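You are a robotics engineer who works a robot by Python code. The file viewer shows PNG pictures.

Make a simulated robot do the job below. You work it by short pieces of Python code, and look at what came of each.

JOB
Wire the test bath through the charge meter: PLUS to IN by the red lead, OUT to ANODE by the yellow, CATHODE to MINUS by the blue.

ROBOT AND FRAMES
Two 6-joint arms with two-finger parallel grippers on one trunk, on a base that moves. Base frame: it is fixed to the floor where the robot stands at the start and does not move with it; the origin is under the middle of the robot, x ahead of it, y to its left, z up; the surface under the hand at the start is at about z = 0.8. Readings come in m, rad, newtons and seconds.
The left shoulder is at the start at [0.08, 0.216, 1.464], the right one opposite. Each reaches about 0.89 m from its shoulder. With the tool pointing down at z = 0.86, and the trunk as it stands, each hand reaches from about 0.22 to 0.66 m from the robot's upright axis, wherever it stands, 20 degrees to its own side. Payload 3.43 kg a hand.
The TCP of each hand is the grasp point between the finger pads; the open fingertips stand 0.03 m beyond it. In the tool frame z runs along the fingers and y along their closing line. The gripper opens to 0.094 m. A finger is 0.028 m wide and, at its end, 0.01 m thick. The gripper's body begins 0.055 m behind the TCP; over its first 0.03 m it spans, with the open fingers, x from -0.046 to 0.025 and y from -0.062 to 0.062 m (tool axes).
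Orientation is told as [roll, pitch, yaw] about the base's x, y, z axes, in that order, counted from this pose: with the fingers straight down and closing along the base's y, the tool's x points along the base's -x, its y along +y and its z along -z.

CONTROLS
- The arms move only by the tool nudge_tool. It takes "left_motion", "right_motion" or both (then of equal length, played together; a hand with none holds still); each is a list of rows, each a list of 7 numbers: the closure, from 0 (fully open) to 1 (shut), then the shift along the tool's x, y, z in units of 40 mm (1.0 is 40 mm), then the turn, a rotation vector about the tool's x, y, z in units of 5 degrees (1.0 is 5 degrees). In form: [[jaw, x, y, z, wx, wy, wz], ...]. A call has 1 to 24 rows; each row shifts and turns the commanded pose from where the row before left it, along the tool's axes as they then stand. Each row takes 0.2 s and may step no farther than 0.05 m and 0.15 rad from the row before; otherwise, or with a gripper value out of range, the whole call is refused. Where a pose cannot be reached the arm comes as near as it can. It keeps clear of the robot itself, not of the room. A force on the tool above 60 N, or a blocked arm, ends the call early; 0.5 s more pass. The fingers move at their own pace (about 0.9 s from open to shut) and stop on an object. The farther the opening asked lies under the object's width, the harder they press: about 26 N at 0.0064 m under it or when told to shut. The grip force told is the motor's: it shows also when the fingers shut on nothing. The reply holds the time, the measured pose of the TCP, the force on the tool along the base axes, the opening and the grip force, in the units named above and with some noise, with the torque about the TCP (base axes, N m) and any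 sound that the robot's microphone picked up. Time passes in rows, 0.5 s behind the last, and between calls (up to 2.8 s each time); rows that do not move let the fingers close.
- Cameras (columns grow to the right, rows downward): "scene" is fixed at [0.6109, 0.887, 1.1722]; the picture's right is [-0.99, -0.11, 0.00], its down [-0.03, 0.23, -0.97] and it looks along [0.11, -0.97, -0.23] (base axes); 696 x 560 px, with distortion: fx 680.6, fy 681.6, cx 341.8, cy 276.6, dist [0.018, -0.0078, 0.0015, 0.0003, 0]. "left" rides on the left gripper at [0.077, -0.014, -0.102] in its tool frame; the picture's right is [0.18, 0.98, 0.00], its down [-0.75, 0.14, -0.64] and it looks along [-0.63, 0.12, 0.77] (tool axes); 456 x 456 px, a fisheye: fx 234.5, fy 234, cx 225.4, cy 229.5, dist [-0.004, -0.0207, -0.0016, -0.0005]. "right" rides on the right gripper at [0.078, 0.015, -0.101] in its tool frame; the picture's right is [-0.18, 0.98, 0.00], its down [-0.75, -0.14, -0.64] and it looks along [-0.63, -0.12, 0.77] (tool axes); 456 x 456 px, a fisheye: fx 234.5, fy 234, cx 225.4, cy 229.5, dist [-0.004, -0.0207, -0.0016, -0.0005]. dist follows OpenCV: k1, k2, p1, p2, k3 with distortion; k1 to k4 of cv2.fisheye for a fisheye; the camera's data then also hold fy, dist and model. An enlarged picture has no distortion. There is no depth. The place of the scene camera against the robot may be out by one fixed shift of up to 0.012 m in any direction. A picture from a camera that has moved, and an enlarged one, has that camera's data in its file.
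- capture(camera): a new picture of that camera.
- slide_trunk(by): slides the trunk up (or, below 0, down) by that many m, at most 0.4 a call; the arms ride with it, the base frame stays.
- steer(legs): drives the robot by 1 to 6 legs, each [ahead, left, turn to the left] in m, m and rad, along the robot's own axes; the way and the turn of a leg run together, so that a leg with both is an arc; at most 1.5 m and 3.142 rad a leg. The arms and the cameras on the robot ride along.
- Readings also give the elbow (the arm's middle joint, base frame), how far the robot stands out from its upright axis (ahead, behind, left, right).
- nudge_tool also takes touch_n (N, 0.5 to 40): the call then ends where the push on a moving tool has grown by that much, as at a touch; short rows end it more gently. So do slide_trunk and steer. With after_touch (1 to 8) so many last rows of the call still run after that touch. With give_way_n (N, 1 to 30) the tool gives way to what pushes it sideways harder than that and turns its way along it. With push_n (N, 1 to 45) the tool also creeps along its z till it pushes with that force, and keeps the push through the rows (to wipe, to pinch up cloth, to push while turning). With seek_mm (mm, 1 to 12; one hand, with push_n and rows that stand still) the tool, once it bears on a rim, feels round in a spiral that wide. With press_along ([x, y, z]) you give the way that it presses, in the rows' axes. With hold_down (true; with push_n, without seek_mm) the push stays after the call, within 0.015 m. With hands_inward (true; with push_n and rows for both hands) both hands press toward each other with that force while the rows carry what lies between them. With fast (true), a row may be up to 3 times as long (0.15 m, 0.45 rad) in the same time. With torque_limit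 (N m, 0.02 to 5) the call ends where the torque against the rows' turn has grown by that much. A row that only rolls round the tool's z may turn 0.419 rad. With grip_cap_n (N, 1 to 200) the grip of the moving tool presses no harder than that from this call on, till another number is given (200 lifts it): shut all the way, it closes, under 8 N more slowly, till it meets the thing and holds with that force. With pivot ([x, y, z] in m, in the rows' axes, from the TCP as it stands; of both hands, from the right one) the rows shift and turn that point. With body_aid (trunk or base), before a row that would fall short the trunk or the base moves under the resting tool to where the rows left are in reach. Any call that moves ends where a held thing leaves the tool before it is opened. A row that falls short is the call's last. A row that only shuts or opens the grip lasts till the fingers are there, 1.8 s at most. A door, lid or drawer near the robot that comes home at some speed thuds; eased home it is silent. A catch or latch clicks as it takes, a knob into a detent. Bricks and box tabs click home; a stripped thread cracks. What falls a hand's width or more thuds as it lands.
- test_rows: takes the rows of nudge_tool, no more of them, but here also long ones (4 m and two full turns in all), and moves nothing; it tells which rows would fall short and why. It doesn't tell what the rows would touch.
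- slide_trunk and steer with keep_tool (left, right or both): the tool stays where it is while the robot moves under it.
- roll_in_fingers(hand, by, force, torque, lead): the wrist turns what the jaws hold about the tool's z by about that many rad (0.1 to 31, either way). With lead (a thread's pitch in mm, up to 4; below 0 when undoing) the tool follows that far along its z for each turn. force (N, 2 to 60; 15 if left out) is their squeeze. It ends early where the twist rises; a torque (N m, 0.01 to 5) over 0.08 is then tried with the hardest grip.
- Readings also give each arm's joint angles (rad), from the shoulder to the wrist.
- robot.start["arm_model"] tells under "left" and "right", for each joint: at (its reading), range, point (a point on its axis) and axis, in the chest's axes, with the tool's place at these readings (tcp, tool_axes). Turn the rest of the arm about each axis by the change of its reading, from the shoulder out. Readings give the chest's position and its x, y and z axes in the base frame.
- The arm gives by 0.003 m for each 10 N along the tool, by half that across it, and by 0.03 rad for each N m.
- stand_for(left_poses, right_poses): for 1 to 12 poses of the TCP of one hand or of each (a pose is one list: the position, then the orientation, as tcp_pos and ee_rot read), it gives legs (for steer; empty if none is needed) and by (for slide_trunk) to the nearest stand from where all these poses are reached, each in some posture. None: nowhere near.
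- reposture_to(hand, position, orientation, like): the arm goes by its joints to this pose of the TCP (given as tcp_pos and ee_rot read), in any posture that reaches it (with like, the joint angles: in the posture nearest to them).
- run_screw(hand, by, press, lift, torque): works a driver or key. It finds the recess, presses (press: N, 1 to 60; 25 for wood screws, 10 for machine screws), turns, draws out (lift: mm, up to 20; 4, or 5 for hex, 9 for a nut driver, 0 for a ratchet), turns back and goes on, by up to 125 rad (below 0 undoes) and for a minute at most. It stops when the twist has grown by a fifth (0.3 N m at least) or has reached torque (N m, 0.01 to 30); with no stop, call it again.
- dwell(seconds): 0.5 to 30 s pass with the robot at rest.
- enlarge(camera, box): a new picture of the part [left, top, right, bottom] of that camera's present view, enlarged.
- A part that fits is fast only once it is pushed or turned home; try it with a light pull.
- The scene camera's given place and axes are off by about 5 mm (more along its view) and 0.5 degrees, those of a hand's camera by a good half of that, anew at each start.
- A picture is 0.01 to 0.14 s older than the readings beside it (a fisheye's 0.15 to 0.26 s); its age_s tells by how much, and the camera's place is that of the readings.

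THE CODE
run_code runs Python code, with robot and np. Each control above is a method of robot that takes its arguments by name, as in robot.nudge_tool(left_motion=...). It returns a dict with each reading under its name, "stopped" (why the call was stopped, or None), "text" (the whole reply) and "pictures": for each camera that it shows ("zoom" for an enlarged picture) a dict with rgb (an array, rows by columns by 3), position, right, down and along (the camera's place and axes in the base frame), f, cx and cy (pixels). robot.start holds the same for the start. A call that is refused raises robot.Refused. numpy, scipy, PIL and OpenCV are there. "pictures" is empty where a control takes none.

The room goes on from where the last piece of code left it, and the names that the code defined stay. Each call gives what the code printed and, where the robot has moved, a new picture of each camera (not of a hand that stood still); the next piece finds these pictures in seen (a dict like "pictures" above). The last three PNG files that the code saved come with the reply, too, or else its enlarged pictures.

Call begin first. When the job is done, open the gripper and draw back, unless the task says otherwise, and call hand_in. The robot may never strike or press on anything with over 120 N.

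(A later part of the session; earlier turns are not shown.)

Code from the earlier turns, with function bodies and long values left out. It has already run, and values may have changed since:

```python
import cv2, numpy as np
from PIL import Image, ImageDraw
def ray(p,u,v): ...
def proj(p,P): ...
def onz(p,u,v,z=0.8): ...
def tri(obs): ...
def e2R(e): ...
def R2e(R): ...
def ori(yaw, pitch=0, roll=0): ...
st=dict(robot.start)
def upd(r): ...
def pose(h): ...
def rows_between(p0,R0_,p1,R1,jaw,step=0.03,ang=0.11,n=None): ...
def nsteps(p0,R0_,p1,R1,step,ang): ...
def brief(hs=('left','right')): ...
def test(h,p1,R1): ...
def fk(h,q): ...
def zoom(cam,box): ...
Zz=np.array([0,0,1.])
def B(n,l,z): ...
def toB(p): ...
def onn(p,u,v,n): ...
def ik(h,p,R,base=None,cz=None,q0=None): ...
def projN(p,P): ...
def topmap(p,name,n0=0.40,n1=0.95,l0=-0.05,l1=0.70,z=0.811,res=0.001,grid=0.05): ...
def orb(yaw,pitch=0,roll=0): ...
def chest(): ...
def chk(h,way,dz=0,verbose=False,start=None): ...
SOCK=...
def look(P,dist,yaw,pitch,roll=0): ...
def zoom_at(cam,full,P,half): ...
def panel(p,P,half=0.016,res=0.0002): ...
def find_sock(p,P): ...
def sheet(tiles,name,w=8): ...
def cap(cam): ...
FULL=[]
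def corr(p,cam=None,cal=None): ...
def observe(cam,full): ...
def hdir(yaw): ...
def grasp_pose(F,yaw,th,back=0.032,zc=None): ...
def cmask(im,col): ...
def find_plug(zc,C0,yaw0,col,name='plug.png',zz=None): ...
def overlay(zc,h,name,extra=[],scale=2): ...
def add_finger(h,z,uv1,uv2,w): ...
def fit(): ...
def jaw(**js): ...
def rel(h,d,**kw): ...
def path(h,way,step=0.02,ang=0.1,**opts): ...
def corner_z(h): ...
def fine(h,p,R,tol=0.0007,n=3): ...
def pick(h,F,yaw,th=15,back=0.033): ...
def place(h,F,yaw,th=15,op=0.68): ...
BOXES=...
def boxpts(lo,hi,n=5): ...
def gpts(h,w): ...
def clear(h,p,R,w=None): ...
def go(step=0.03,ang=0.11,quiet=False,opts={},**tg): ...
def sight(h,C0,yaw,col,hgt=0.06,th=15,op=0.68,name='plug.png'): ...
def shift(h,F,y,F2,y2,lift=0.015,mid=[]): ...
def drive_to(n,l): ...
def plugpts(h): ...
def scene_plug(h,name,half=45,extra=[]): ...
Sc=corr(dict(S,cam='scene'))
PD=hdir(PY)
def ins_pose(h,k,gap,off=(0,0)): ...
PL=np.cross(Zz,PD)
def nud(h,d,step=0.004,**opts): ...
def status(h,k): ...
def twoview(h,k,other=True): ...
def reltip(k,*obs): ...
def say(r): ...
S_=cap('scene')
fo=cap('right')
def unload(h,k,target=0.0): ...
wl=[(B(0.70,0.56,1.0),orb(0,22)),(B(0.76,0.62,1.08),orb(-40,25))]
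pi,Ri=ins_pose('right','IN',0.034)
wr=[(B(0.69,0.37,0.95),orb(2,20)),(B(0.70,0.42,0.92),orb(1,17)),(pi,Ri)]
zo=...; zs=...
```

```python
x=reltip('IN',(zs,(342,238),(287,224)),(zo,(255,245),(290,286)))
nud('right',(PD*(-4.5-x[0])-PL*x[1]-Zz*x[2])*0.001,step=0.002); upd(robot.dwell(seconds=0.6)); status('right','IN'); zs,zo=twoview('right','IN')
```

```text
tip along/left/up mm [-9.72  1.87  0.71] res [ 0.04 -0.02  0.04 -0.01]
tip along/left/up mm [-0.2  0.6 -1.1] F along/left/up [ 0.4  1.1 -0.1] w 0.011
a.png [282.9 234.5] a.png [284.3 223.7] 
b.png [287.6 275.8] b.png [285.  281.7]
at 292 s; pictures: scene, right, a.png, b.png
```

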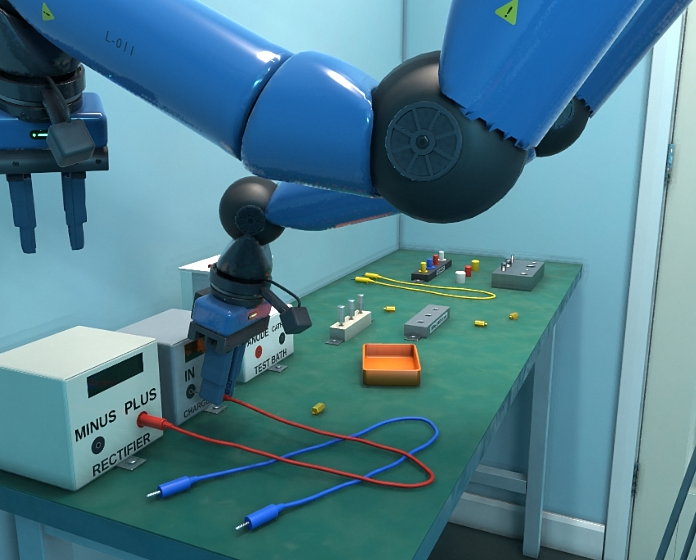

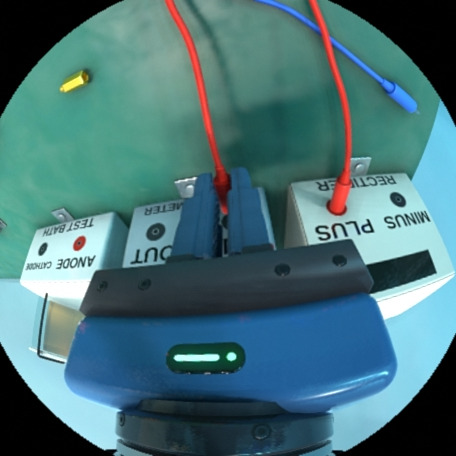

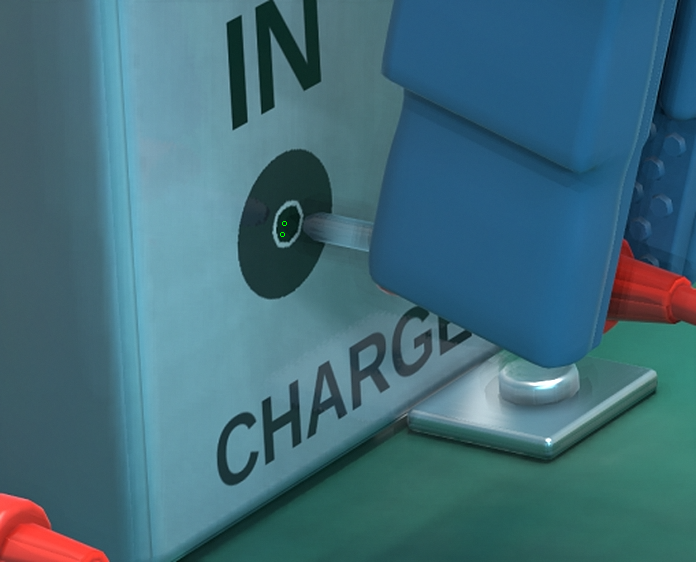

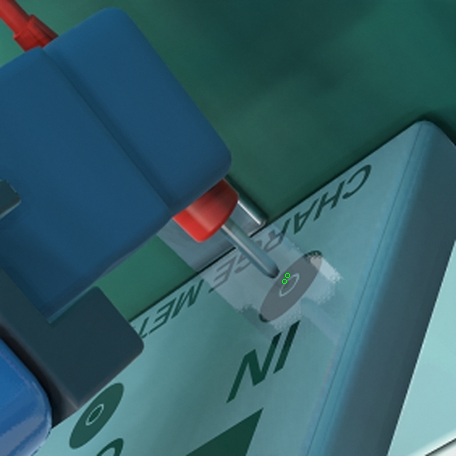

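```python
x=reltip('IN',(zs,(318,228),(287,224)),(zo,(270,268),(290,285)))
if np.abs(x[1:]).max()>0.45: nud('right',(-PL*x[1]-Zz*x[2])*0.001)
r=nud('right',PD*0.008,step=0.001,touch_n=5); say(r); upd(robot.dwell(seconds=0.6)); status('right','IN'); zs,zo=twoview('right','IN')
```

```text
tip along/left/up mm [-4.54 -0.21  0.26] res [ 0.05 -0.03  0.06 -0.01]
tip along/left/up mm [ 6.5  0.5 -0.6] F along/left/up [-2.7 -2.1  1.8] w 0.011
a.png [238.6 220.4] a.png [284.3 223.7] 
b.png [318.6 304.5] b.png [290.2 281.5]
at 294 s; pictures: scene, right, a.png, b.png
```

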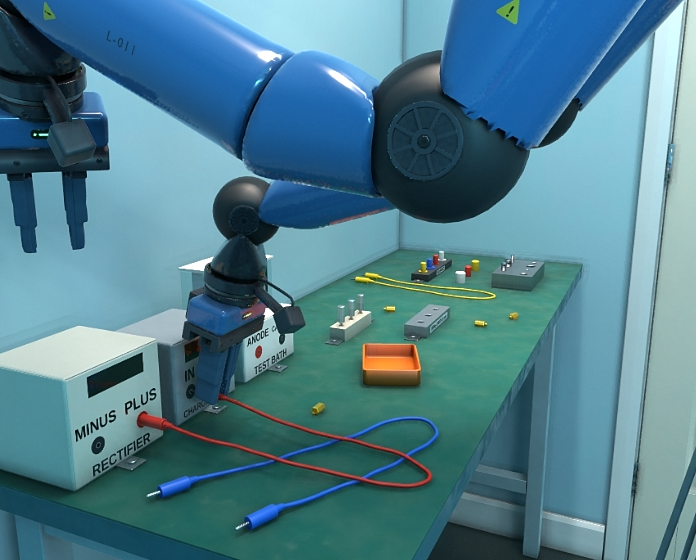

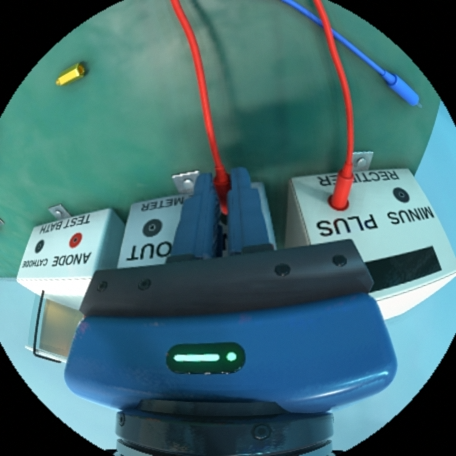

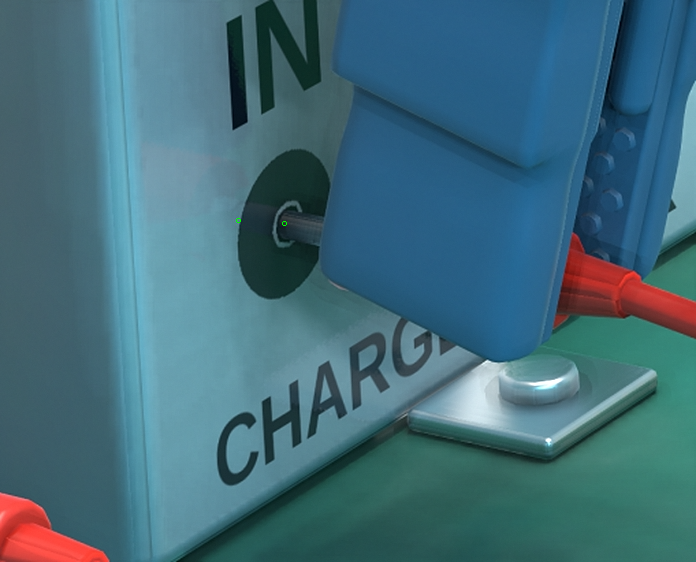

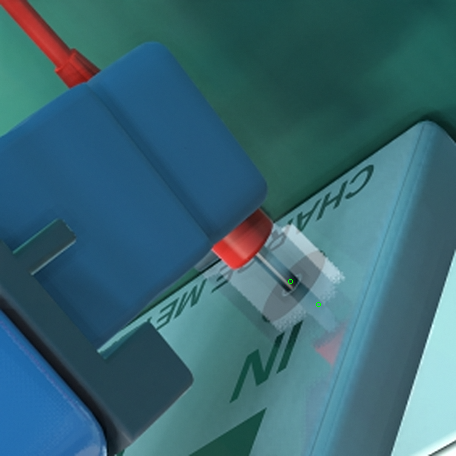

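```python
def seat(h,k,fmax=15.5):
    for i in range(14):
        F=np.array(st[h+'_force']); fa=-F@PD
        if fa>fmax: break
        side=PL*np.clip((F@PL)/8,-.3,.3)*(abs(F@PL)>1.8)+Zz*np.clip((F[2]-0.22*fa)/8,-.3,.3)*(abs(F[2]-0.22*fa)>1.5)
        r=nud(h,PD*(0.003 if fa<10 else 0.002)+side*0.001,step=0.001,touch_n=12); say(r); upd(robot.dwell(seconds=0.6)); status(h,k)
        if r['stopped']: break
seat('right','IN'); zs,zo=twoview('right','IN')
```

```text
tip along/left/up mm [10.  -0.  -0.4] F along/left/up [-3.2 -0.5  1.2] w 0.011
tip along/left/up mm [10.1 -0.5 -0.9] F along/left/up [-7.1 -1.6  2.4] w 0.011
tip along/left/up mm [12.5  0.2 -1.1] F along/left/up [-9.8 -1.8  3.2] w 0.011
['heard: snap']
tip along/left/up mm [15.3 -1.3 -0.2] F along/left/up [-9.  -1.2  2.7] w 0.011
tip along/left/up mm [16.4 -0.6 -0.5] F along/left/up [-11.5  -1.8   3.3] w 0.011
tip along/left/up mm [16.4 -0.6 -0.6] F along/left/up [-13.9  -2.3   2.2] w 0.011
tip along/left/up mm [16.5 -0.5 -0.7] F along/left/up [-18.1  -1.3   4.6] w 0.011
a.png [177.  204.5] a.png [284.3 223.7] 
b.png [351.7 345.9] b.png [287.6 283.2]
at 306 s; pictures: scene, right, a.png, b.png
```

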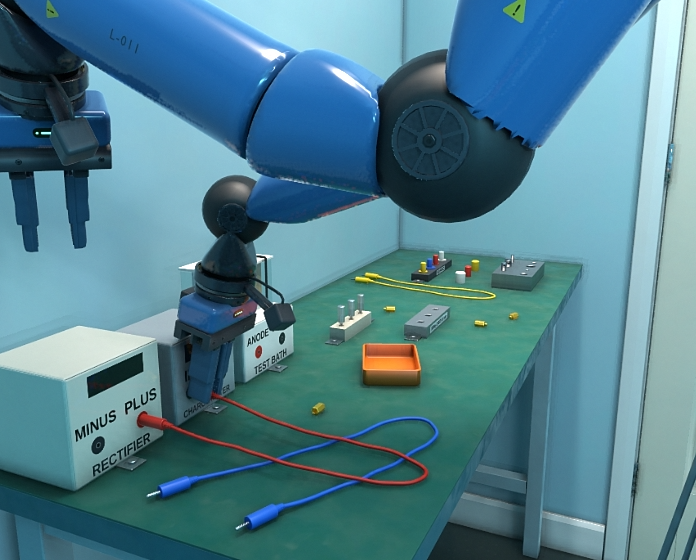

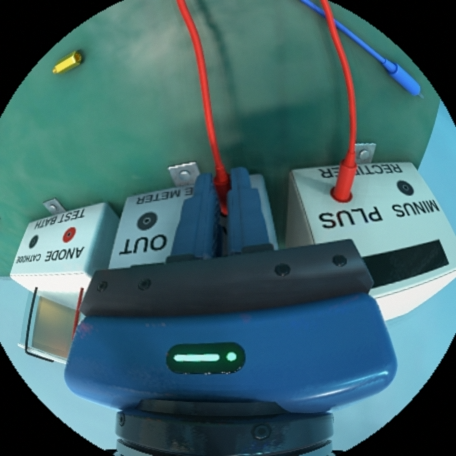

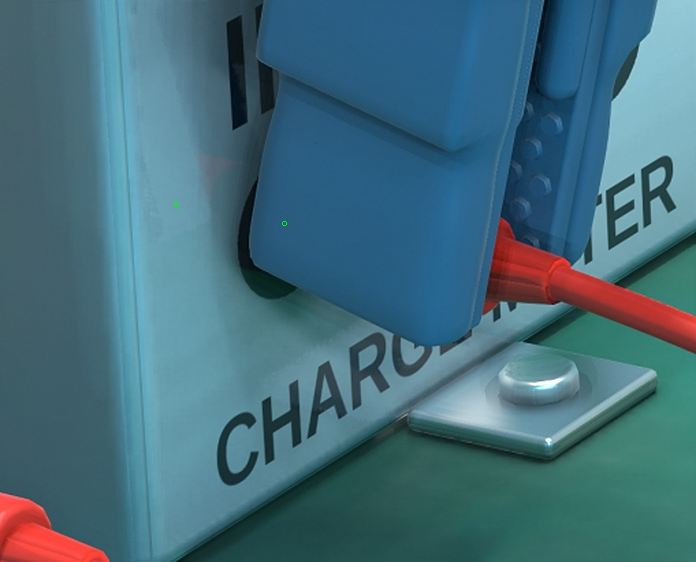

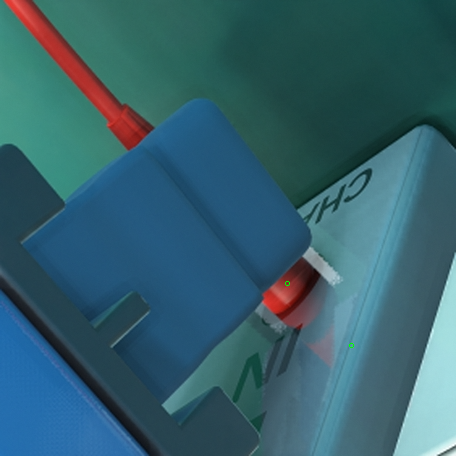

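```python
def release(h,k):
    unload(h,k,0); jaw(**{h:0.70})
    nud(h,-PD*0.012+Zz*0.012,step=0.005); nud(h,-PD*0.025+Zz*0.05,step=0.01)
    S_=cap('scene'); zs=zoom_at('scene',S_,SOCK[k]-0.015*PD,32); Image.fromarray(zs['rgb']).save('a.png')
release('right','IN')
fo=cap('left'); zo=zoom_at('left',fo,(SOCK['IN']+SOCK['PLUS'])/2-0.015*PD,32); Image.fromarray(zo['rgb']).save('b.png')
```

```text
tip along/left/up mm [16.6 -0.5 -0.6] F along/left/up [-9.8 -1.2  0.3] w 0.011
tip along/left/up mm [16.5 -0.6 -0.6] F along/left/up [-4.7 -0.7  1.7] w 0.011
tip along/left/up mm [16.4 -0.5 -0.6] F along/left/up [-2.  -1.5  1.5] w 0.011
tip along/left/up mm [16.4 -0.6 -0.5] F along/left/up [-0.8 -1.   0.1] w 0.011
right p [0.8515 0.1454 0.8643] e [  0.1 -15.3 -18.7] F [0.1, 0.1, 0.2] M [0.01, 0.01, -0.04] w 0.0281 g 0.0 q [-0.424, 0.611, 0.0, 0.667, -0.122, -1.035, 0.456]
t 311.5 stopped None base [0.2693, 0.3482, -0.34] chest [0.269, 0.349, 1.4633]
at 314 s; pictures: scene, right, a.png, b.png
```

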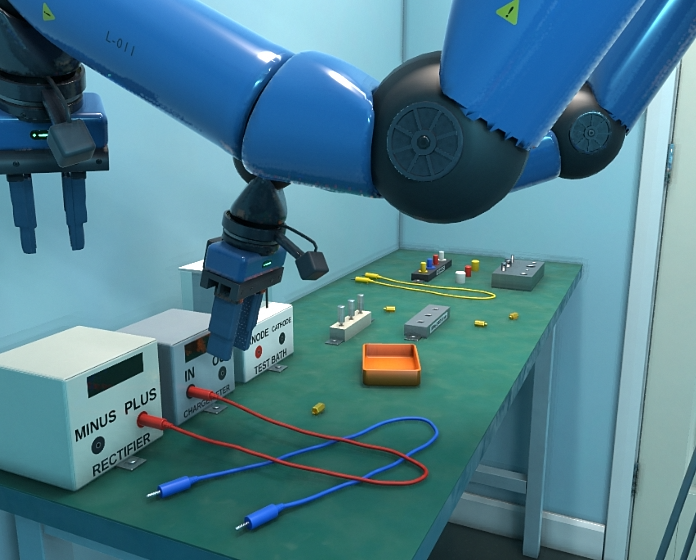

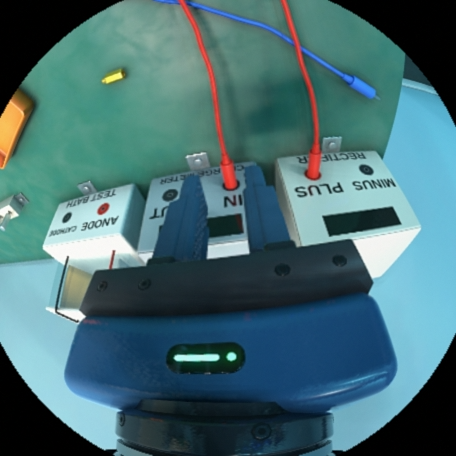

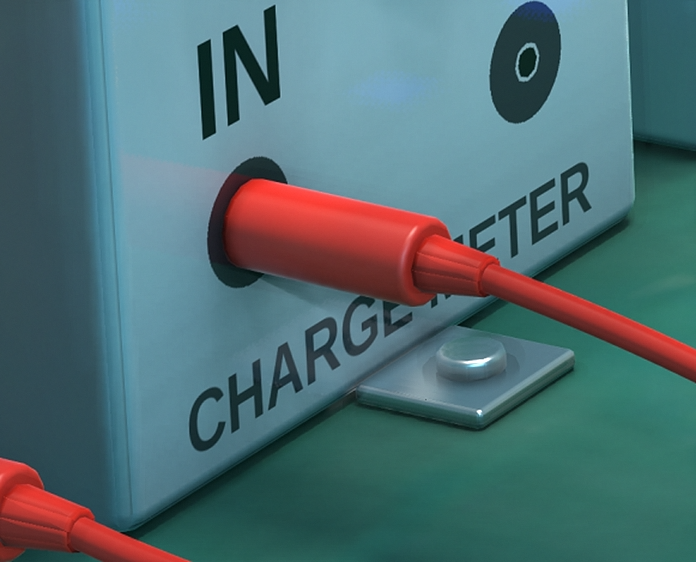

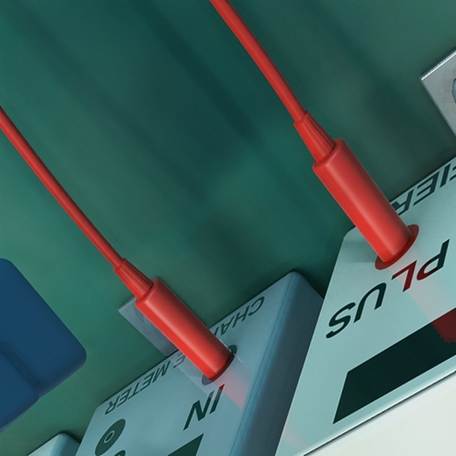

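```python
for bl in(-0.17,-0.21):
  for cz in (1.34,1.31):
    b=list(B(0.185,bl,0)[:2])+[np.radians(-19.6)]
    print(bl,cz,'L',ik('left',*grasp_pose(B(0.89,-0.296,0),0,15),b,cz),'R',ik('right',*grasp_pose(B(0.885,-0.34,0),-8,15),b,cz))
wl=[(B(0.68,0.62,1.13),orb(-10,40)),(B(0.64,0.62,1.17),orb(0,50))]; wr=[(B(0.68,0.36,1.03),orb(0,28)),(B(0.64,0.22,1.17),orb(0,50))]
if chk('left',wl) and chk('right',wr):
    for a,b in zip(wl,wr): go(left=a,right=b)
```

```text
-0.17 1.34 L (array([-0.56,  1.01,  0.  ,  0.22, -0.16, -0.94,  0.63]), 0.024, array([ 0.5414, -0.1266,  1.179 ])) R (array([-0.1 ,  0.56,  0.  ,  1.06, -0.06, -1.37,  0.25]), 0.0, array([ 0.4892, -0.362 ,  1.0537]))
-0.17 1.31 L (array([-0.56,  1.05,  0.  ,  0.22, -0.16, -1.01,  0.62]), 0.014, array([ 0.5469, -0.1306,  1.1636])) R (array([-0.1 ,  0.56,  0.  ,  1.15, -0.06, -1.46,  0.24]), 0.0, array([ 0.4886, -0.3621,  1.0232]))
-0.21 1.34 L (array([-0.51,  1.01,  0.  ,  0.22, -0.15, -0.97,  0.57]), 0.0096, array([ 0.5494, -0.1514,  1.1775])) R (array([-0.17,  0.58,  0.  ,  1.02, -0.08, -1.36,  0.32]), 0.0, array([ 0.4928, -0.3848,  1.0584]))
-0.21 1.31 L (array([-0.51,  1.01,  0.  ,  0.3 , -0.14, -1.09,  0.56]), 0.0, array([ 0.5503, -0.1523,  1.1499])) R (array([-0.17,  0.58,  0.  ,  1.12, -0.08, -1.45,  0.32]), 0.0, array([ 0.4918, -0.385 ,  1.0276]))
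left p [0.8486 0.3528 1.1297] e [  0.  -39.9 -30. ] F [0.5, 1.1, -0.9] M [-0.03, -0.02, -0.02] w 0.0278 g 0.0 q [0.023, 0.099, 0.0, 2.189, 0.131, -1.6, -0.152]
right p [0.7609 0.1071 1.03  ] e [ -0.1 -27.9 -19.7] F [-0.2, 0.2, -0.2] M [0.01, 0.01, 0.0] w 0.0281 g 0.0 q [-0.391, 0.166, 0.0, 1.84, -0.18, -1.552, 0.356]
t 316.6 stopped None base [0.2693, 0.3482, -0.34] chest [0.2686, 0.3489, 1.4633]
left p [0.8142 0.366  1.1721] e [  0.5 -49.7 -20. ] F [0.6, -0.3, -0.1] M [0.02, 0.01, 0.0] w 0.0278 g 0.0 q [-0.061, -0.033, 0.0, 2.412, -0.049, -1.51, 0.038]
right p [ 0.6809 -0.0124  1.1716] e [  0.1 -50.  -19.5] F [-0.2, -0.1, -0.1] M [0.04, -0.02, 0.01] w 0.0281 g 0.0 q [-0.049, -0.031, 0.0, 2.405, -0.035, -1.499, 0.033]
t 318.6 stopped None base [0.2693, 0.3482, -0.34] chest [0.2691, 0.3491, 1.4633]
at 319 s; pictures: scene, right, left
```

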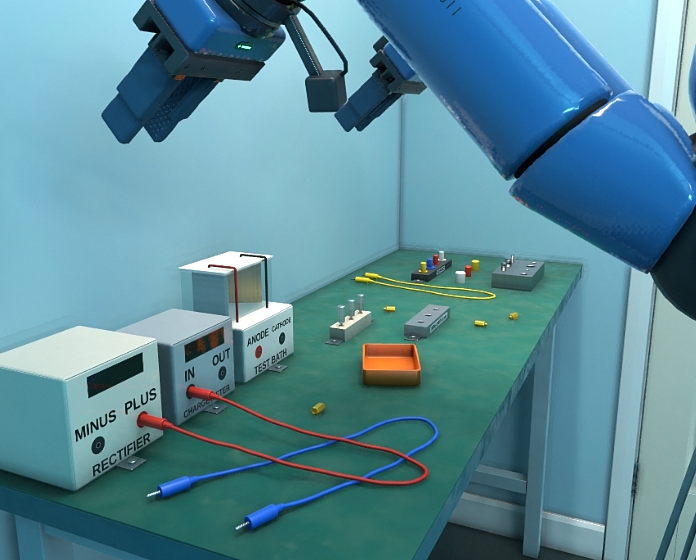

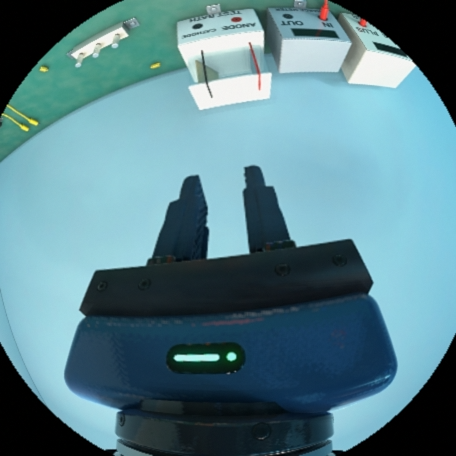

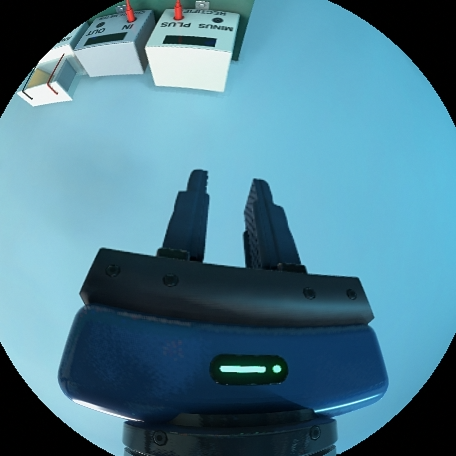

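```python
drive_to(0.183,-0.14)
upd(robot.slide_trunk(by=-0.10))
F,y=sight('right',B(0.875,-0.296,0),1,'yellow')
```

```text
left p [ 0.6761 -0.1643  1.1704] e [  0.4 -49.7 -19.9] F [0.1, -0.6, 0.3] M [0.01, -0.03, 0.01] w 0.0278 g 0.0 q [-0.061, -0.033, 0.0, 2.412, -0.049, -1.51, 0.038]
right p [ 0.5457 -0.5433  1.1693] e [  0.1 -49.9 -19.5] F [-0.6, -0.7, 0.4] M [0.02, -0.01, 0.0] w 0.0281 g 0.0 q [-0.051, -0.031, 0.0, 2.403, -0.037, -1.499, 0.035]
t 323.5 stopped None base [0.1277, -0.1827, -0.338] chest [0.1321, -0.1837, 1.4633]
[ 0.1865 -0.1281  1.4633] [0.6918 0.0744 1.1704] [ 0.6975 -0.3263  1.1693]
clear ('wall', 0.0317, 0.001)
right p [ 0.7108 -0.5698  0.8926] e [  0.  -14.8 -18.5] F [0.0, -0.4, -0.1] M [0.02, 0.03, 0.0] w 0.03 g 0.2 q [-0.079, 0.574, 0.0, 1.147, -0.017, -1.463, 0.063]
t 327.7 stopped None base [0.1273, -0.1824, -0.338] chest [0.1307, -0.1824, 1.3652]
at [ 0.8618 -0.2953  0.8926]
yellow centre [ 0.8767 -0.2943  0.807 ] yaw -0.6 len 38.6 wid 12.5
at 328 s; pictures: scene, right, left, plug.png
```

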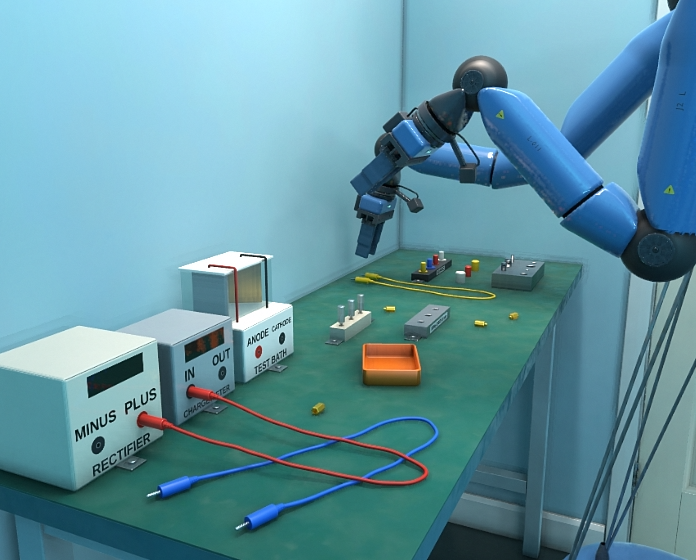

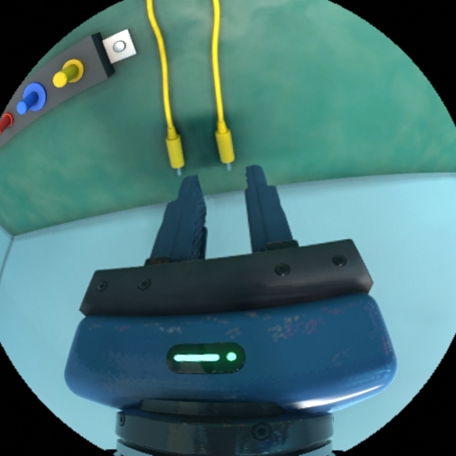

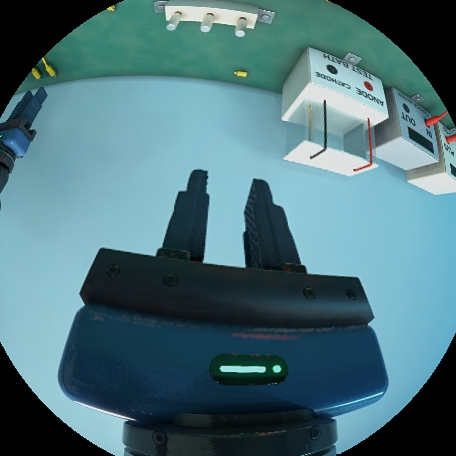

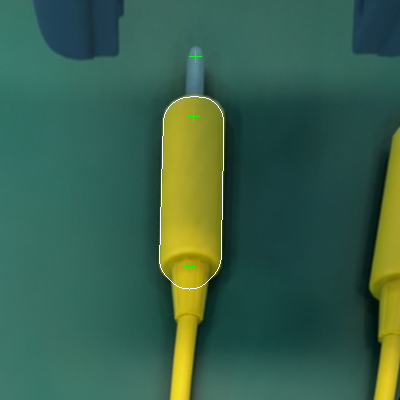

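```python
shift('right',F,y,B(0.865,-0.135,0),26,lift=0.02)
way=[(B(0.80,-0.22,0.96),orb(10,20)),(B(0.77,-0.38,0.98),orb(0,20))]
if chk('right',way): path('right',way,step=0.03)
F,y=sight('left',B(0.865,-0.135,0)-0.015*hdir(26),26,'yellow')
```

```text
touch: True corner z 0.799 [1.0, -0.8, 0.0]
right p [ 0.7111 -0.5709  0.8339] e [  0.1 -15.  -20.6] F [-0.4, 0.1, -0.1] M [0.03, -0.01, 0.01] w 0.0111 g 25.6 q [-0.08, 0.586, 0.0, 0.939, -0.026, -1.264, 0.103]
t 337.6 stopped None base [0.1273, -0.1824, -0.338] chest [0.1289, -0.1814, 1.3648]
corner z 0.8013
(array([-0.0212,  0.    ,  0.0335]), array([-0.9659,  0.    ,  0.259 ]))
('wall', 0.0484, 0.001)
right p [ 0.7417 -0.4212  0.8535] e [ -0.1 -15.2   6.4] F [0.3, 0.3, -1.4] M [0.01, -0.02, 0.01] w 0.0111 g 25.5 q [-0.312, 0.609, 0.0, 0.963, 0.037, -1.309, -0.141]
t 341.8 stopped None base [0.1273, -0.1824, -0.338] chest [0.1289, -0.1814, 1.3648]
at [ 0.8405 -0.1451  0.8535]
touch: True corner z 0.8005
right p [ 0.7409 -0.4213  0.8363] e [ -0.1 -15.2   6.4] F [-1.2, 0.3, 0.1] M [-0.02, 0.02, 0.03] w 0.0302 g 0.0 q [-0.309, 0.616, 0.0, 0.89, 0.038, -1.244, -0.147]
t 346.0 stopped None base [0.1273, -0.1824, -0.338] chest [0.1289, -0.1814, 1.3648]
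right p [ 0.5949 -0.6173  0.9827] e [  0.3 -19.6 -20.1] F [0.6, 1.2, 0.0] M [0.01, -0.03, 0.02] w 0.0302 g 0.0 q [0.093, 0.325, 0.0, 1.824, 0.035, -1.805, -0.07]
t 350.1 stopped None base [0.1273, -0.1824, -0.338] chest [0.1289, -0.1812, 1.3648]
at [ 0.7688 -0.3793  0.9827]
clear ('wall', 0.0484, 0.001)
left p [ 0.7409 -0.4229  0.8924] e [  0.2 -15.1   6.2] F [-0.5, -0.1, 0.9] M [-0.01, -0.01, 0.0] w 0.0302 g 0.1 q [-0.459, 0.745, 0.0, 0.838, -0.209, -1.424, 0.923]
t 353.3 stopped None base [0.1273, -0.1824, -0.338] chest [0.1286, -0.1811, 1.3648]
at [ 0.8404 -0.1469  0.8924]
yellow centre [ 0.8507 -0.1417  0.807 ] yaw 27.7 len 38.2 wid 12.3
at 354 s; pictures: scene, right, left, plug.png
```

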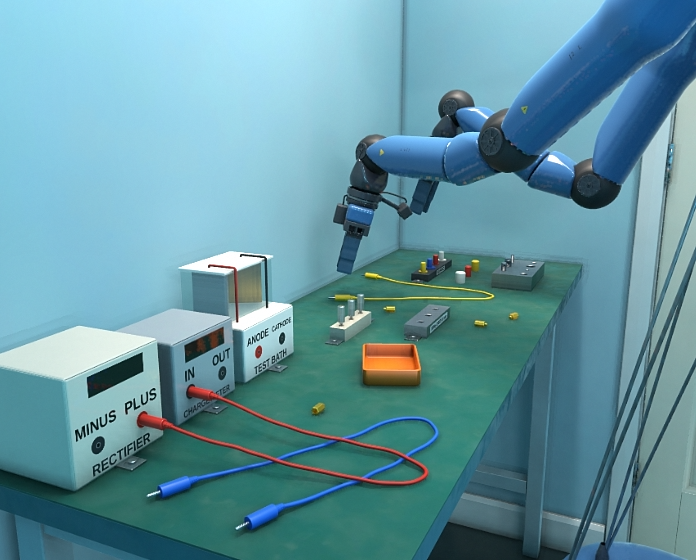

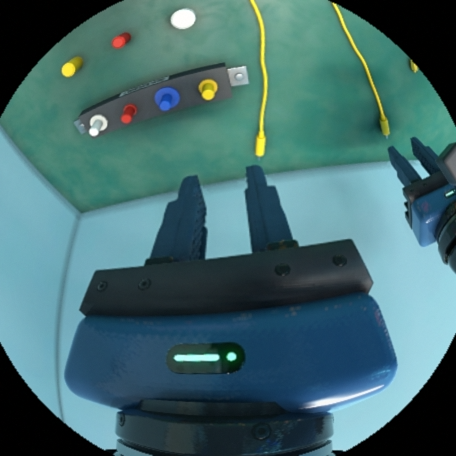

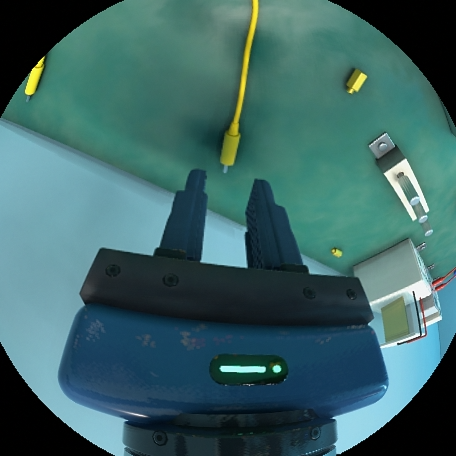

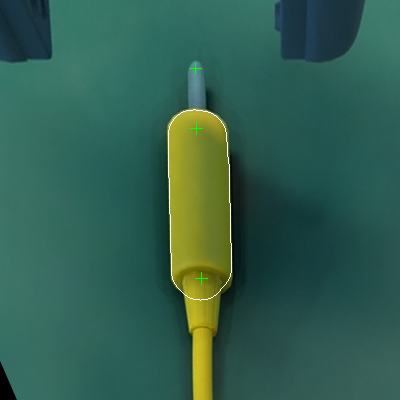

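```python
if pick('left',F,y-1):
    way=[(B(0.83,-0.145,0.88),orb(22,18)),(B(0.81,-0.115,0.94),orb(8,25))]
    if chk('left',way): path('left',way,step=0.015)
    F,y=sight('right',B(0.872,-0.338,0),-8,'yellow')
```

```text
touch: True corner z 0.7987 [0.2, 0.2, 1.2]
left p [ 0.7421 -0.4243  0.833 ] e [  0.2 -15.    6.7] F [-1.0, -0.3, -0.2] M [-0.03, 0.0, 0.0] w 0.0109 g 26.1 q [-0.463, 0.848, 0.0, 0.45, -0.229, -1.15, 0.998]
t 361.6 stopped None base [0.1273, -0.1824, -0.338] chest [0.1288, -0.1815, 1.3648]
corner z 0.8004
(array([-0.018 ,  0.    ,  0.0317]), array([-0.9661,  0.    ,  0.2581]))
left p [ 0.7225 -0.3818  0.9407] e [ -0.4 -25.1 -11.2] F [-0.1, 0.0, -0.9] M [-0.03, 0.0, -0.01] w 0.0109 g 26.1 q [-0.44, 0.466, 0.0, 1.436, -0.23, -1.527, 0.548]
t 363.9 stopped None base [0.1273, -0.1824, -0.338] chest [0.1288, -0.1812, 1.3648]
at [ 0.8091 -0.1145  0.9407]
clear ('wall', 0.0324, 0.001)
right p [ 0.6982 -0.6068  0.8915] e [ -0.1 -15.3 -28. ] F [0.2, -0.5, -0.6] M [0.03, 0.0, 0.0] w 0.0302 g 0.0 q [-0.024, 0.564, 0.0, 1.157, -0.045, -1.461, 0.171]
t 365.6 stopped None base [0.1273, -0.1824, -0.338] chest [0.1294, -0.1814, 1.3648]
at [ 0.8625 -0.3344  0.8915]
yellow centre [ 0.8716 -0.3382  0.807 ] yaw -8.1 len 38.6 wid 12.2
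at 366 s; pictures: scene, right, left, plug.png
```

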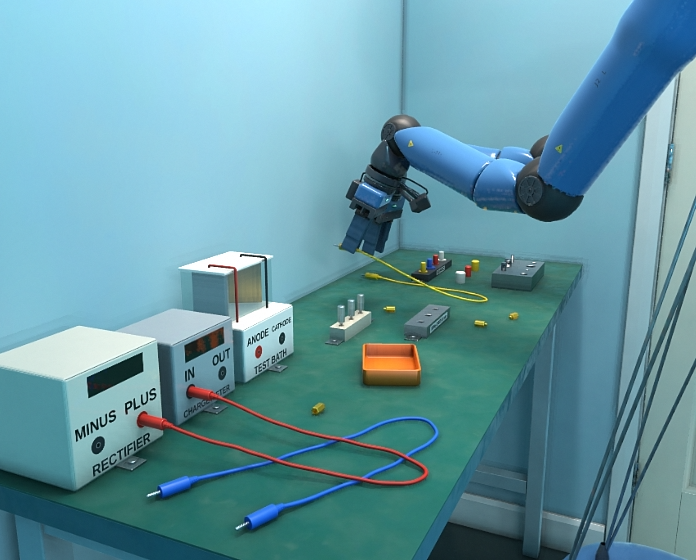

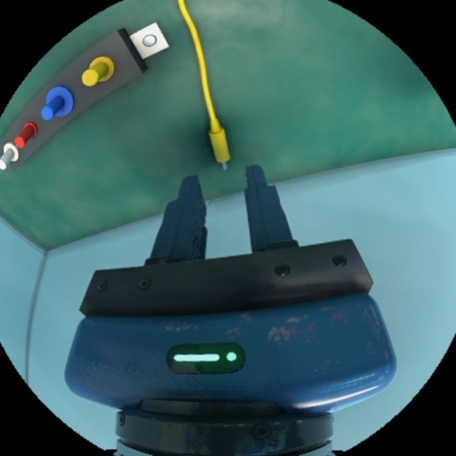

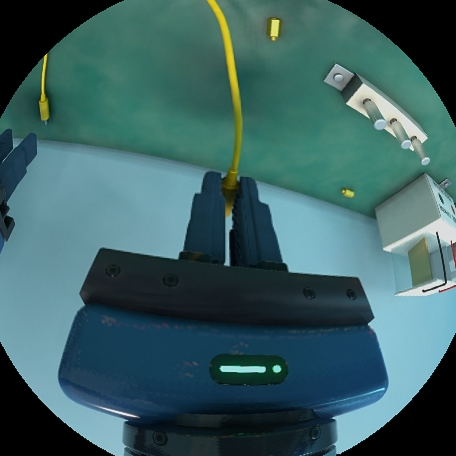

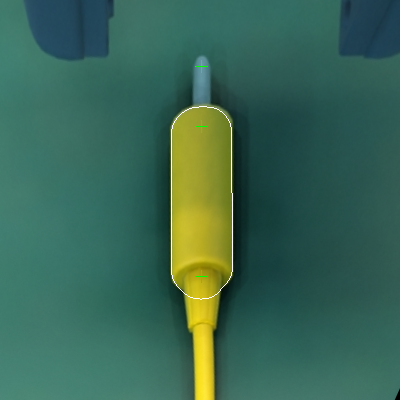

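```python
if pick('right',F,y,back=0.034):
    way=[(B(0.85,-0.335,0.88),orb(-5,18)),(B(0.815,-0.335,0.95),orb(0,27))]
    if chk('right',way): path('right',way,step=0.015)
    wl=[(B(0.76,-0.09,1.08),orb(0,42))]; wr=[(B(0.76,-0.32,1.08),orb(0,42))]
    if chk('left',wl) and chk('right',wr): go(left=wl[0],right=wr[0],step=0.015)
    upd(robot.slide_trunk(by=0.10)); brief()
f5=corr(FULL[5])
print('red rod base',tri([(Sc,236.5,321),(f5,254,173)]),'black rod base',tri([(Sc,266.5,307),(f5,189,167)]))
print(toB(tri([(Sc,236.5,321),(f5,254,173)])[0]),toB(tri([(Sc,266.5,307),(f5,189,167)])[0]),toB(tri([(Sc,235,267),(f5,247,238)])[0]),toB(tri([(Sc,226,275),(f5,264,237)])[0]))
```

```text
touch: True corner z 0.7991 [-0.4, 0.4, 1.0]
right p [ 0.6935 -0.6091  0.8341] e [  0.1 -14.9 -27.9] F [-0.6, 0.7, -0.3] M [-0.04, -0.04, 0.02] w 0.0111 g 25.4 q [-0.016, 0.565, 0.0, 0.977, -0.044, -1.286, 0.169]
t 374.1 stopped None base [0.1273, -0.1824, -0.338] chest [0.129, -0.1816, 1.3648]
corner z 0.8015
(array([-0.0198,  0.    ,  0.0333]), array([-0.9664,  0.    ,  0.2571]))
right p [ 0.6537 -0.5914  0.9488] e [  0.1 -26.8 -19.7] F [0.6, 0.8, 0.3] M [0.04, 0.04, 0.0] w 0.011 g 26.0 q [-0.012, 0.333, 0.0, 1.663, -0.005, -1.529, 0.014]
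t 376.5 stopped None base [0.1273, -0.1824, -0.338] chest [0.1287, -0.1815, 1.3648]
at [ 0.8154 -0.335   0.9488]
left p [ 0.6851 -0.3414  1.0797] e [ -0.1 -42.1 -19.9] F [0.9, 0.0, 0.2] M [0.0, 0.0, 0.01] w 0.0109 g 25.9 q [-0.466, 0.328, 0.0, 2.033, -0.302, -1.676, 0.318]
right p [ 0.6046 -0.5582  1.0787] e [ -0.2 -42.2 -19.5] F [0.2, -0.1, -0.7] M [0.0, -0.01, 0.0] w 0.011 g 26.1 q [-0.056, 0.225, 0.0, 2.185, -0.042, -1.676, 0.038]
t 379.3 stopped None base [0.1273, -0.1824, -0.338] chest [0.129, -0.1815, 1.3648]
left p [ 0.6836 -0.3427  1.1795] e [ -0.1 -42.1 -19.9] F [0.0, -0.3, -0.3] M [0.03, 0.02, -0.01] w 0.0109 g 26.0 q [-0.466, 0.33, 0.0, 2.032, -0.304, -1.676, 0.319]
right p [ 0.6049 -0.5589  1.1781] e [ -0.1 -42.1 -19.5] F [0.5, -0.2, 0.0] M [0.03, -0.02, -0.02] w 0.011 g 26.4 q [-0.056, 0.225, 0.0, 2.183, -0.042, -1.674, 0.038]
t 381.2 stopped None base [0.1272, -0.1824, -0.338] chest [0.1302, -0.1824, 1.4637]
red rod base (array([ 0.8575, -0.0095,  0.881 ]), [0.6, 0.6]) black rod base (array([ 0.8317, -0.0864,  0.8802]), [0.6, 0.6])
[0.81   0.2816 0.881 ] [0.8118 0.2004 0.8802] [0.8088 0.2829 0.9586] [0.8097 0.3026 0.9532]
at 381 s; pictures: scene, right, left
```

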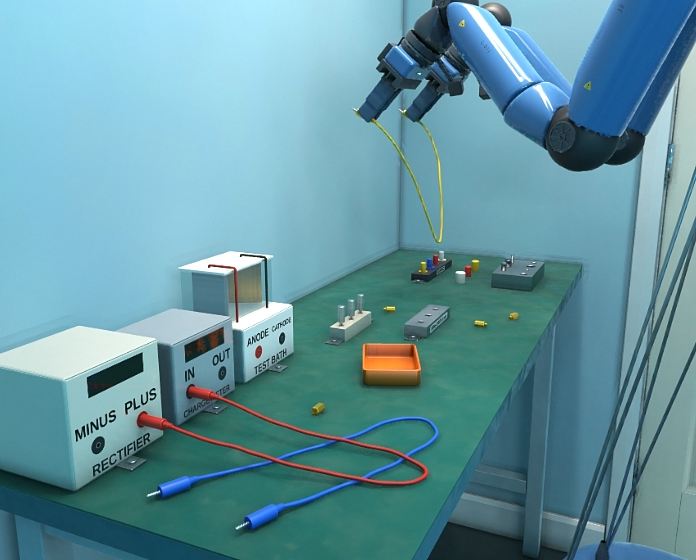

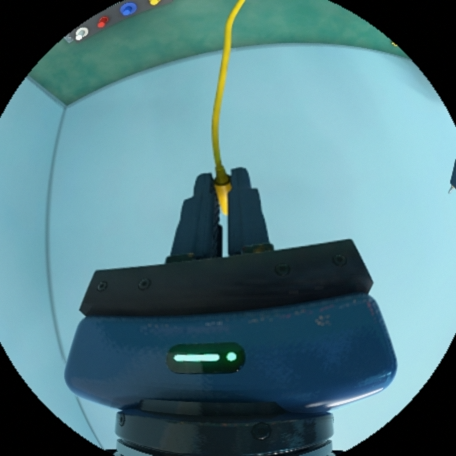

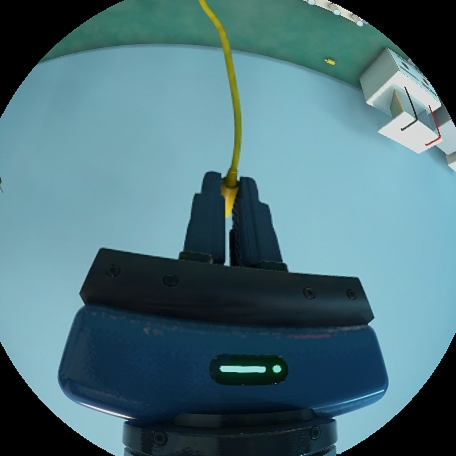

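```python
BOXES['tank']=((0.805,0.168,0.88),(0.90,0.31,0.965))
drive_to(0.137,0.31)
wl=[(B(0.635,0.435,1.16),orb(0,48)),(B(0.625,0.435,1.11),orb(0,42))]; wr=[(B(0.635,0.205,1.16),orb(0,48)),(B(0.625,0.205,1.11),orb(0,42))]
if chk('left',wl,verbose=True) and chk('right',wr,verbose=True):
    for a,b in zip(wl,wr): go(left=a,right=b,step=0.012)
```

```text
left p [0.7822 0.0689 1.1792] e [  0.1 -42.1 -20.7] F [0.3, -0.1, -0.6] M [0.01, -0.01, -0.02] w 0.0109 g 26.1 q [-0.466, 0.33, 0.0, 2.033, -0.304, -1.677, 0.319]
right p [ 0.6997 -0.1461  1.1798] e [ -0.2 -42.3 -20.3] F [0.4, -0.1, -0.6] M [-0.02, -0.01, 0.02] w 0.011 g 25.7 q [-0.056, 0.225, 0.0, 2.185, -0.042, -1.676, 0.038]
t 385.7 stopped None base [0.2307, 0.2365, -0.349] chest [0.2286, 0.2351, 1.464]
[0.1354 0.2986 1.464 ] [0.7126 0.3298 1.1792] [0.7078 0.0996 1.1798]
left [0.635 0.435 1.16 ] err 0 margin 0.19 [-0.28 -0.03  0.    2.38 -0.21 -1.53  0.2 ] elbow [0.2407 0.5066 1.1008]
left [0.625 0.435 1.11 ] err 0 margin 0.23 [-0.28 -0.08  0.    2.3  -0.19 -1.51  0.22] elbow [0.2233 0.5117 1.1   ]
right [0.635 0.205 1.16 ] err 0 margin 0.24 [-0.43  0.01  0.    2.33 -0.31 -1.55  0.3 ] elbow [0.252  0.0999 1.1023]
right [0.625 0.205 1.11 ] err 0 margin 0.28 [-0.43 -0.03  0.    2.25 -0.28 -1.53  0.33] elbow [0.236  0.0924 1.1007]
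left p [0.7441 0.1956 1.1606] e [ -0.2 -48.1 -19.4] F [1.1, -0.7, 0.1] M [0.02, 0.0, 0.02] w 0.0109 g 26.1 q [-0.291, -0.033, 0.0, 2.386, -0.222, -1.538, 0.215]
right p [ 0.6679 -0.0192  1.1597] e [ -0.2 -47.7 -19.7] F [0.5, -0.2, -0.2] M [-0.03, 0.03, 0.03] w 0.011 g 26.4 q [-0.435, 0.016, 0.0, 2.332, -0.314, -1.562, 0.3]
t 389.0 stopped None base [0.2308, 0.2367, -0.349] chest [0.2306, 0.2369, 1.4634]
left p [0.7367 0.1974 1.1089] e [  0.2 -42.  -19.9] F [-0.1, 0.7, -0.2] M [-0.01, -0.02, 0.01] w 0.0109 g 26.1 q [-0.284, -0.075, 0.0, 2.299, -0.195, -1.513, 0.229]
right p [ 0.6589 -0.0197  1.1111] e [  0.3 -42.1 -20.1] F [-0.5, -1.2, -0.1] M [-0.03, 0.03, 0.02] w 0.011 g 25.8 q [-0.41, -0.038, 0.0, 2.258, -0.265, -1.529, 0.323]
t 391.1 stopped None base [0.2308, 0.2367, -0.349] chest [0.2303, 0.2371, 1.4634]
at 391 s; pictures: scene, right, left
```

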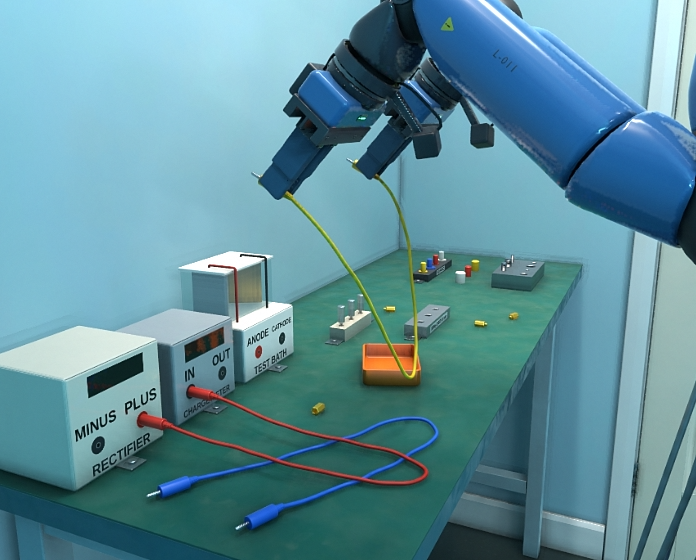

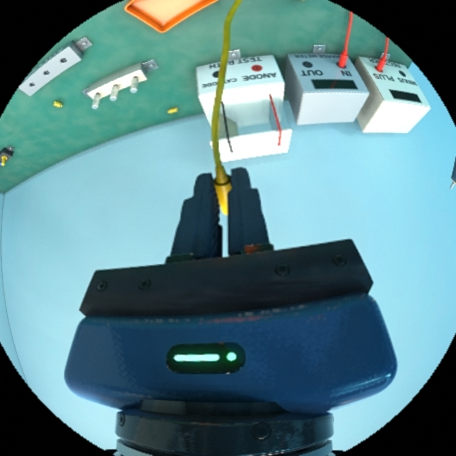

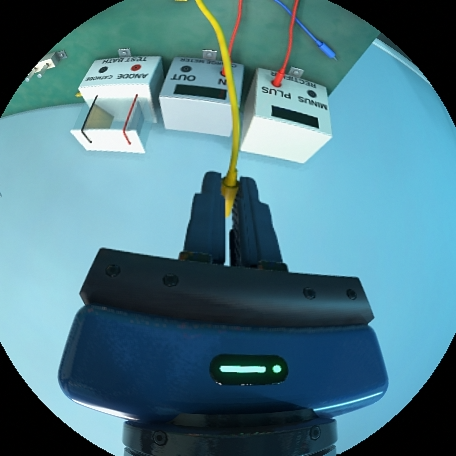

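```python
wl=[(B(0.605,0.435,1.07),orb(0,32)),(B(0.635,0.42,1.02),orb(0,25))]; wr=[(B(0.605,0.205,1.07),orb(0,32)),(B(0.635,0.19,1.02),orb(0,25))]
if chk('left',wl) and chk('right',wr):
    for a,b in zip(wl,wr): go(left=a,right=b,step=0.012,ang=0.05)
zs=zoom('scene',[290,330,490,500])
```

```text
left p [0.716  0.2056 1.0702] e [ -0.1 -31.8 -19.7] F [-0.5, -0.1, 0.5] M [0.03, -0.01, 0.01] w 0.0109 g 26.0 q [-0.276, -0.087, 0.0, 2.25, -0.147, -1.625, 0.236]
right p [ 0.6376 -0.0128  1.0671] e [ -0.1 -32.4 -19.5] F [0.2, 1.0, -0.5] M [-0.04, -0.01, -0.01] w 0.011 g 25.9 q [-0.4, -0.054, 0.0, 2.197, -0.206, -1.614, 0.325]
t 393.0 stopped None base [0.2308, 0.2367, -0.349] chest [0.2303, 0.2372, 1.4634]
left p [0.7408 0.1803 1.0209] e [  0.1 -25.  -19.8] F [0.1, 0.2, 0.0] M [-0.02, -0.01, 0.02] w 0.0109 g 26.5 q [-0.279, 0.017, 0.0, 2.0, -0.12, -1.597, 0.258]
right p [ 0.6622 -0.0371  1.0204] e [ -0.1 -25.  -19.8] F [0.2, -0.4, 0.7] M [-0.01, 0.03, 0.01] w 0.011 g 26.2 q [-0.309, 0.026, 0.0, 1.99, -0.129, -1.599, 0.274]
t 394.6 stopped None base [0.2308, 0.2367, -0.349] chest [0.2306, 0.2369, 1.4634]
at 395 s; pictures: scene, right, left, 600_zoom.png
```

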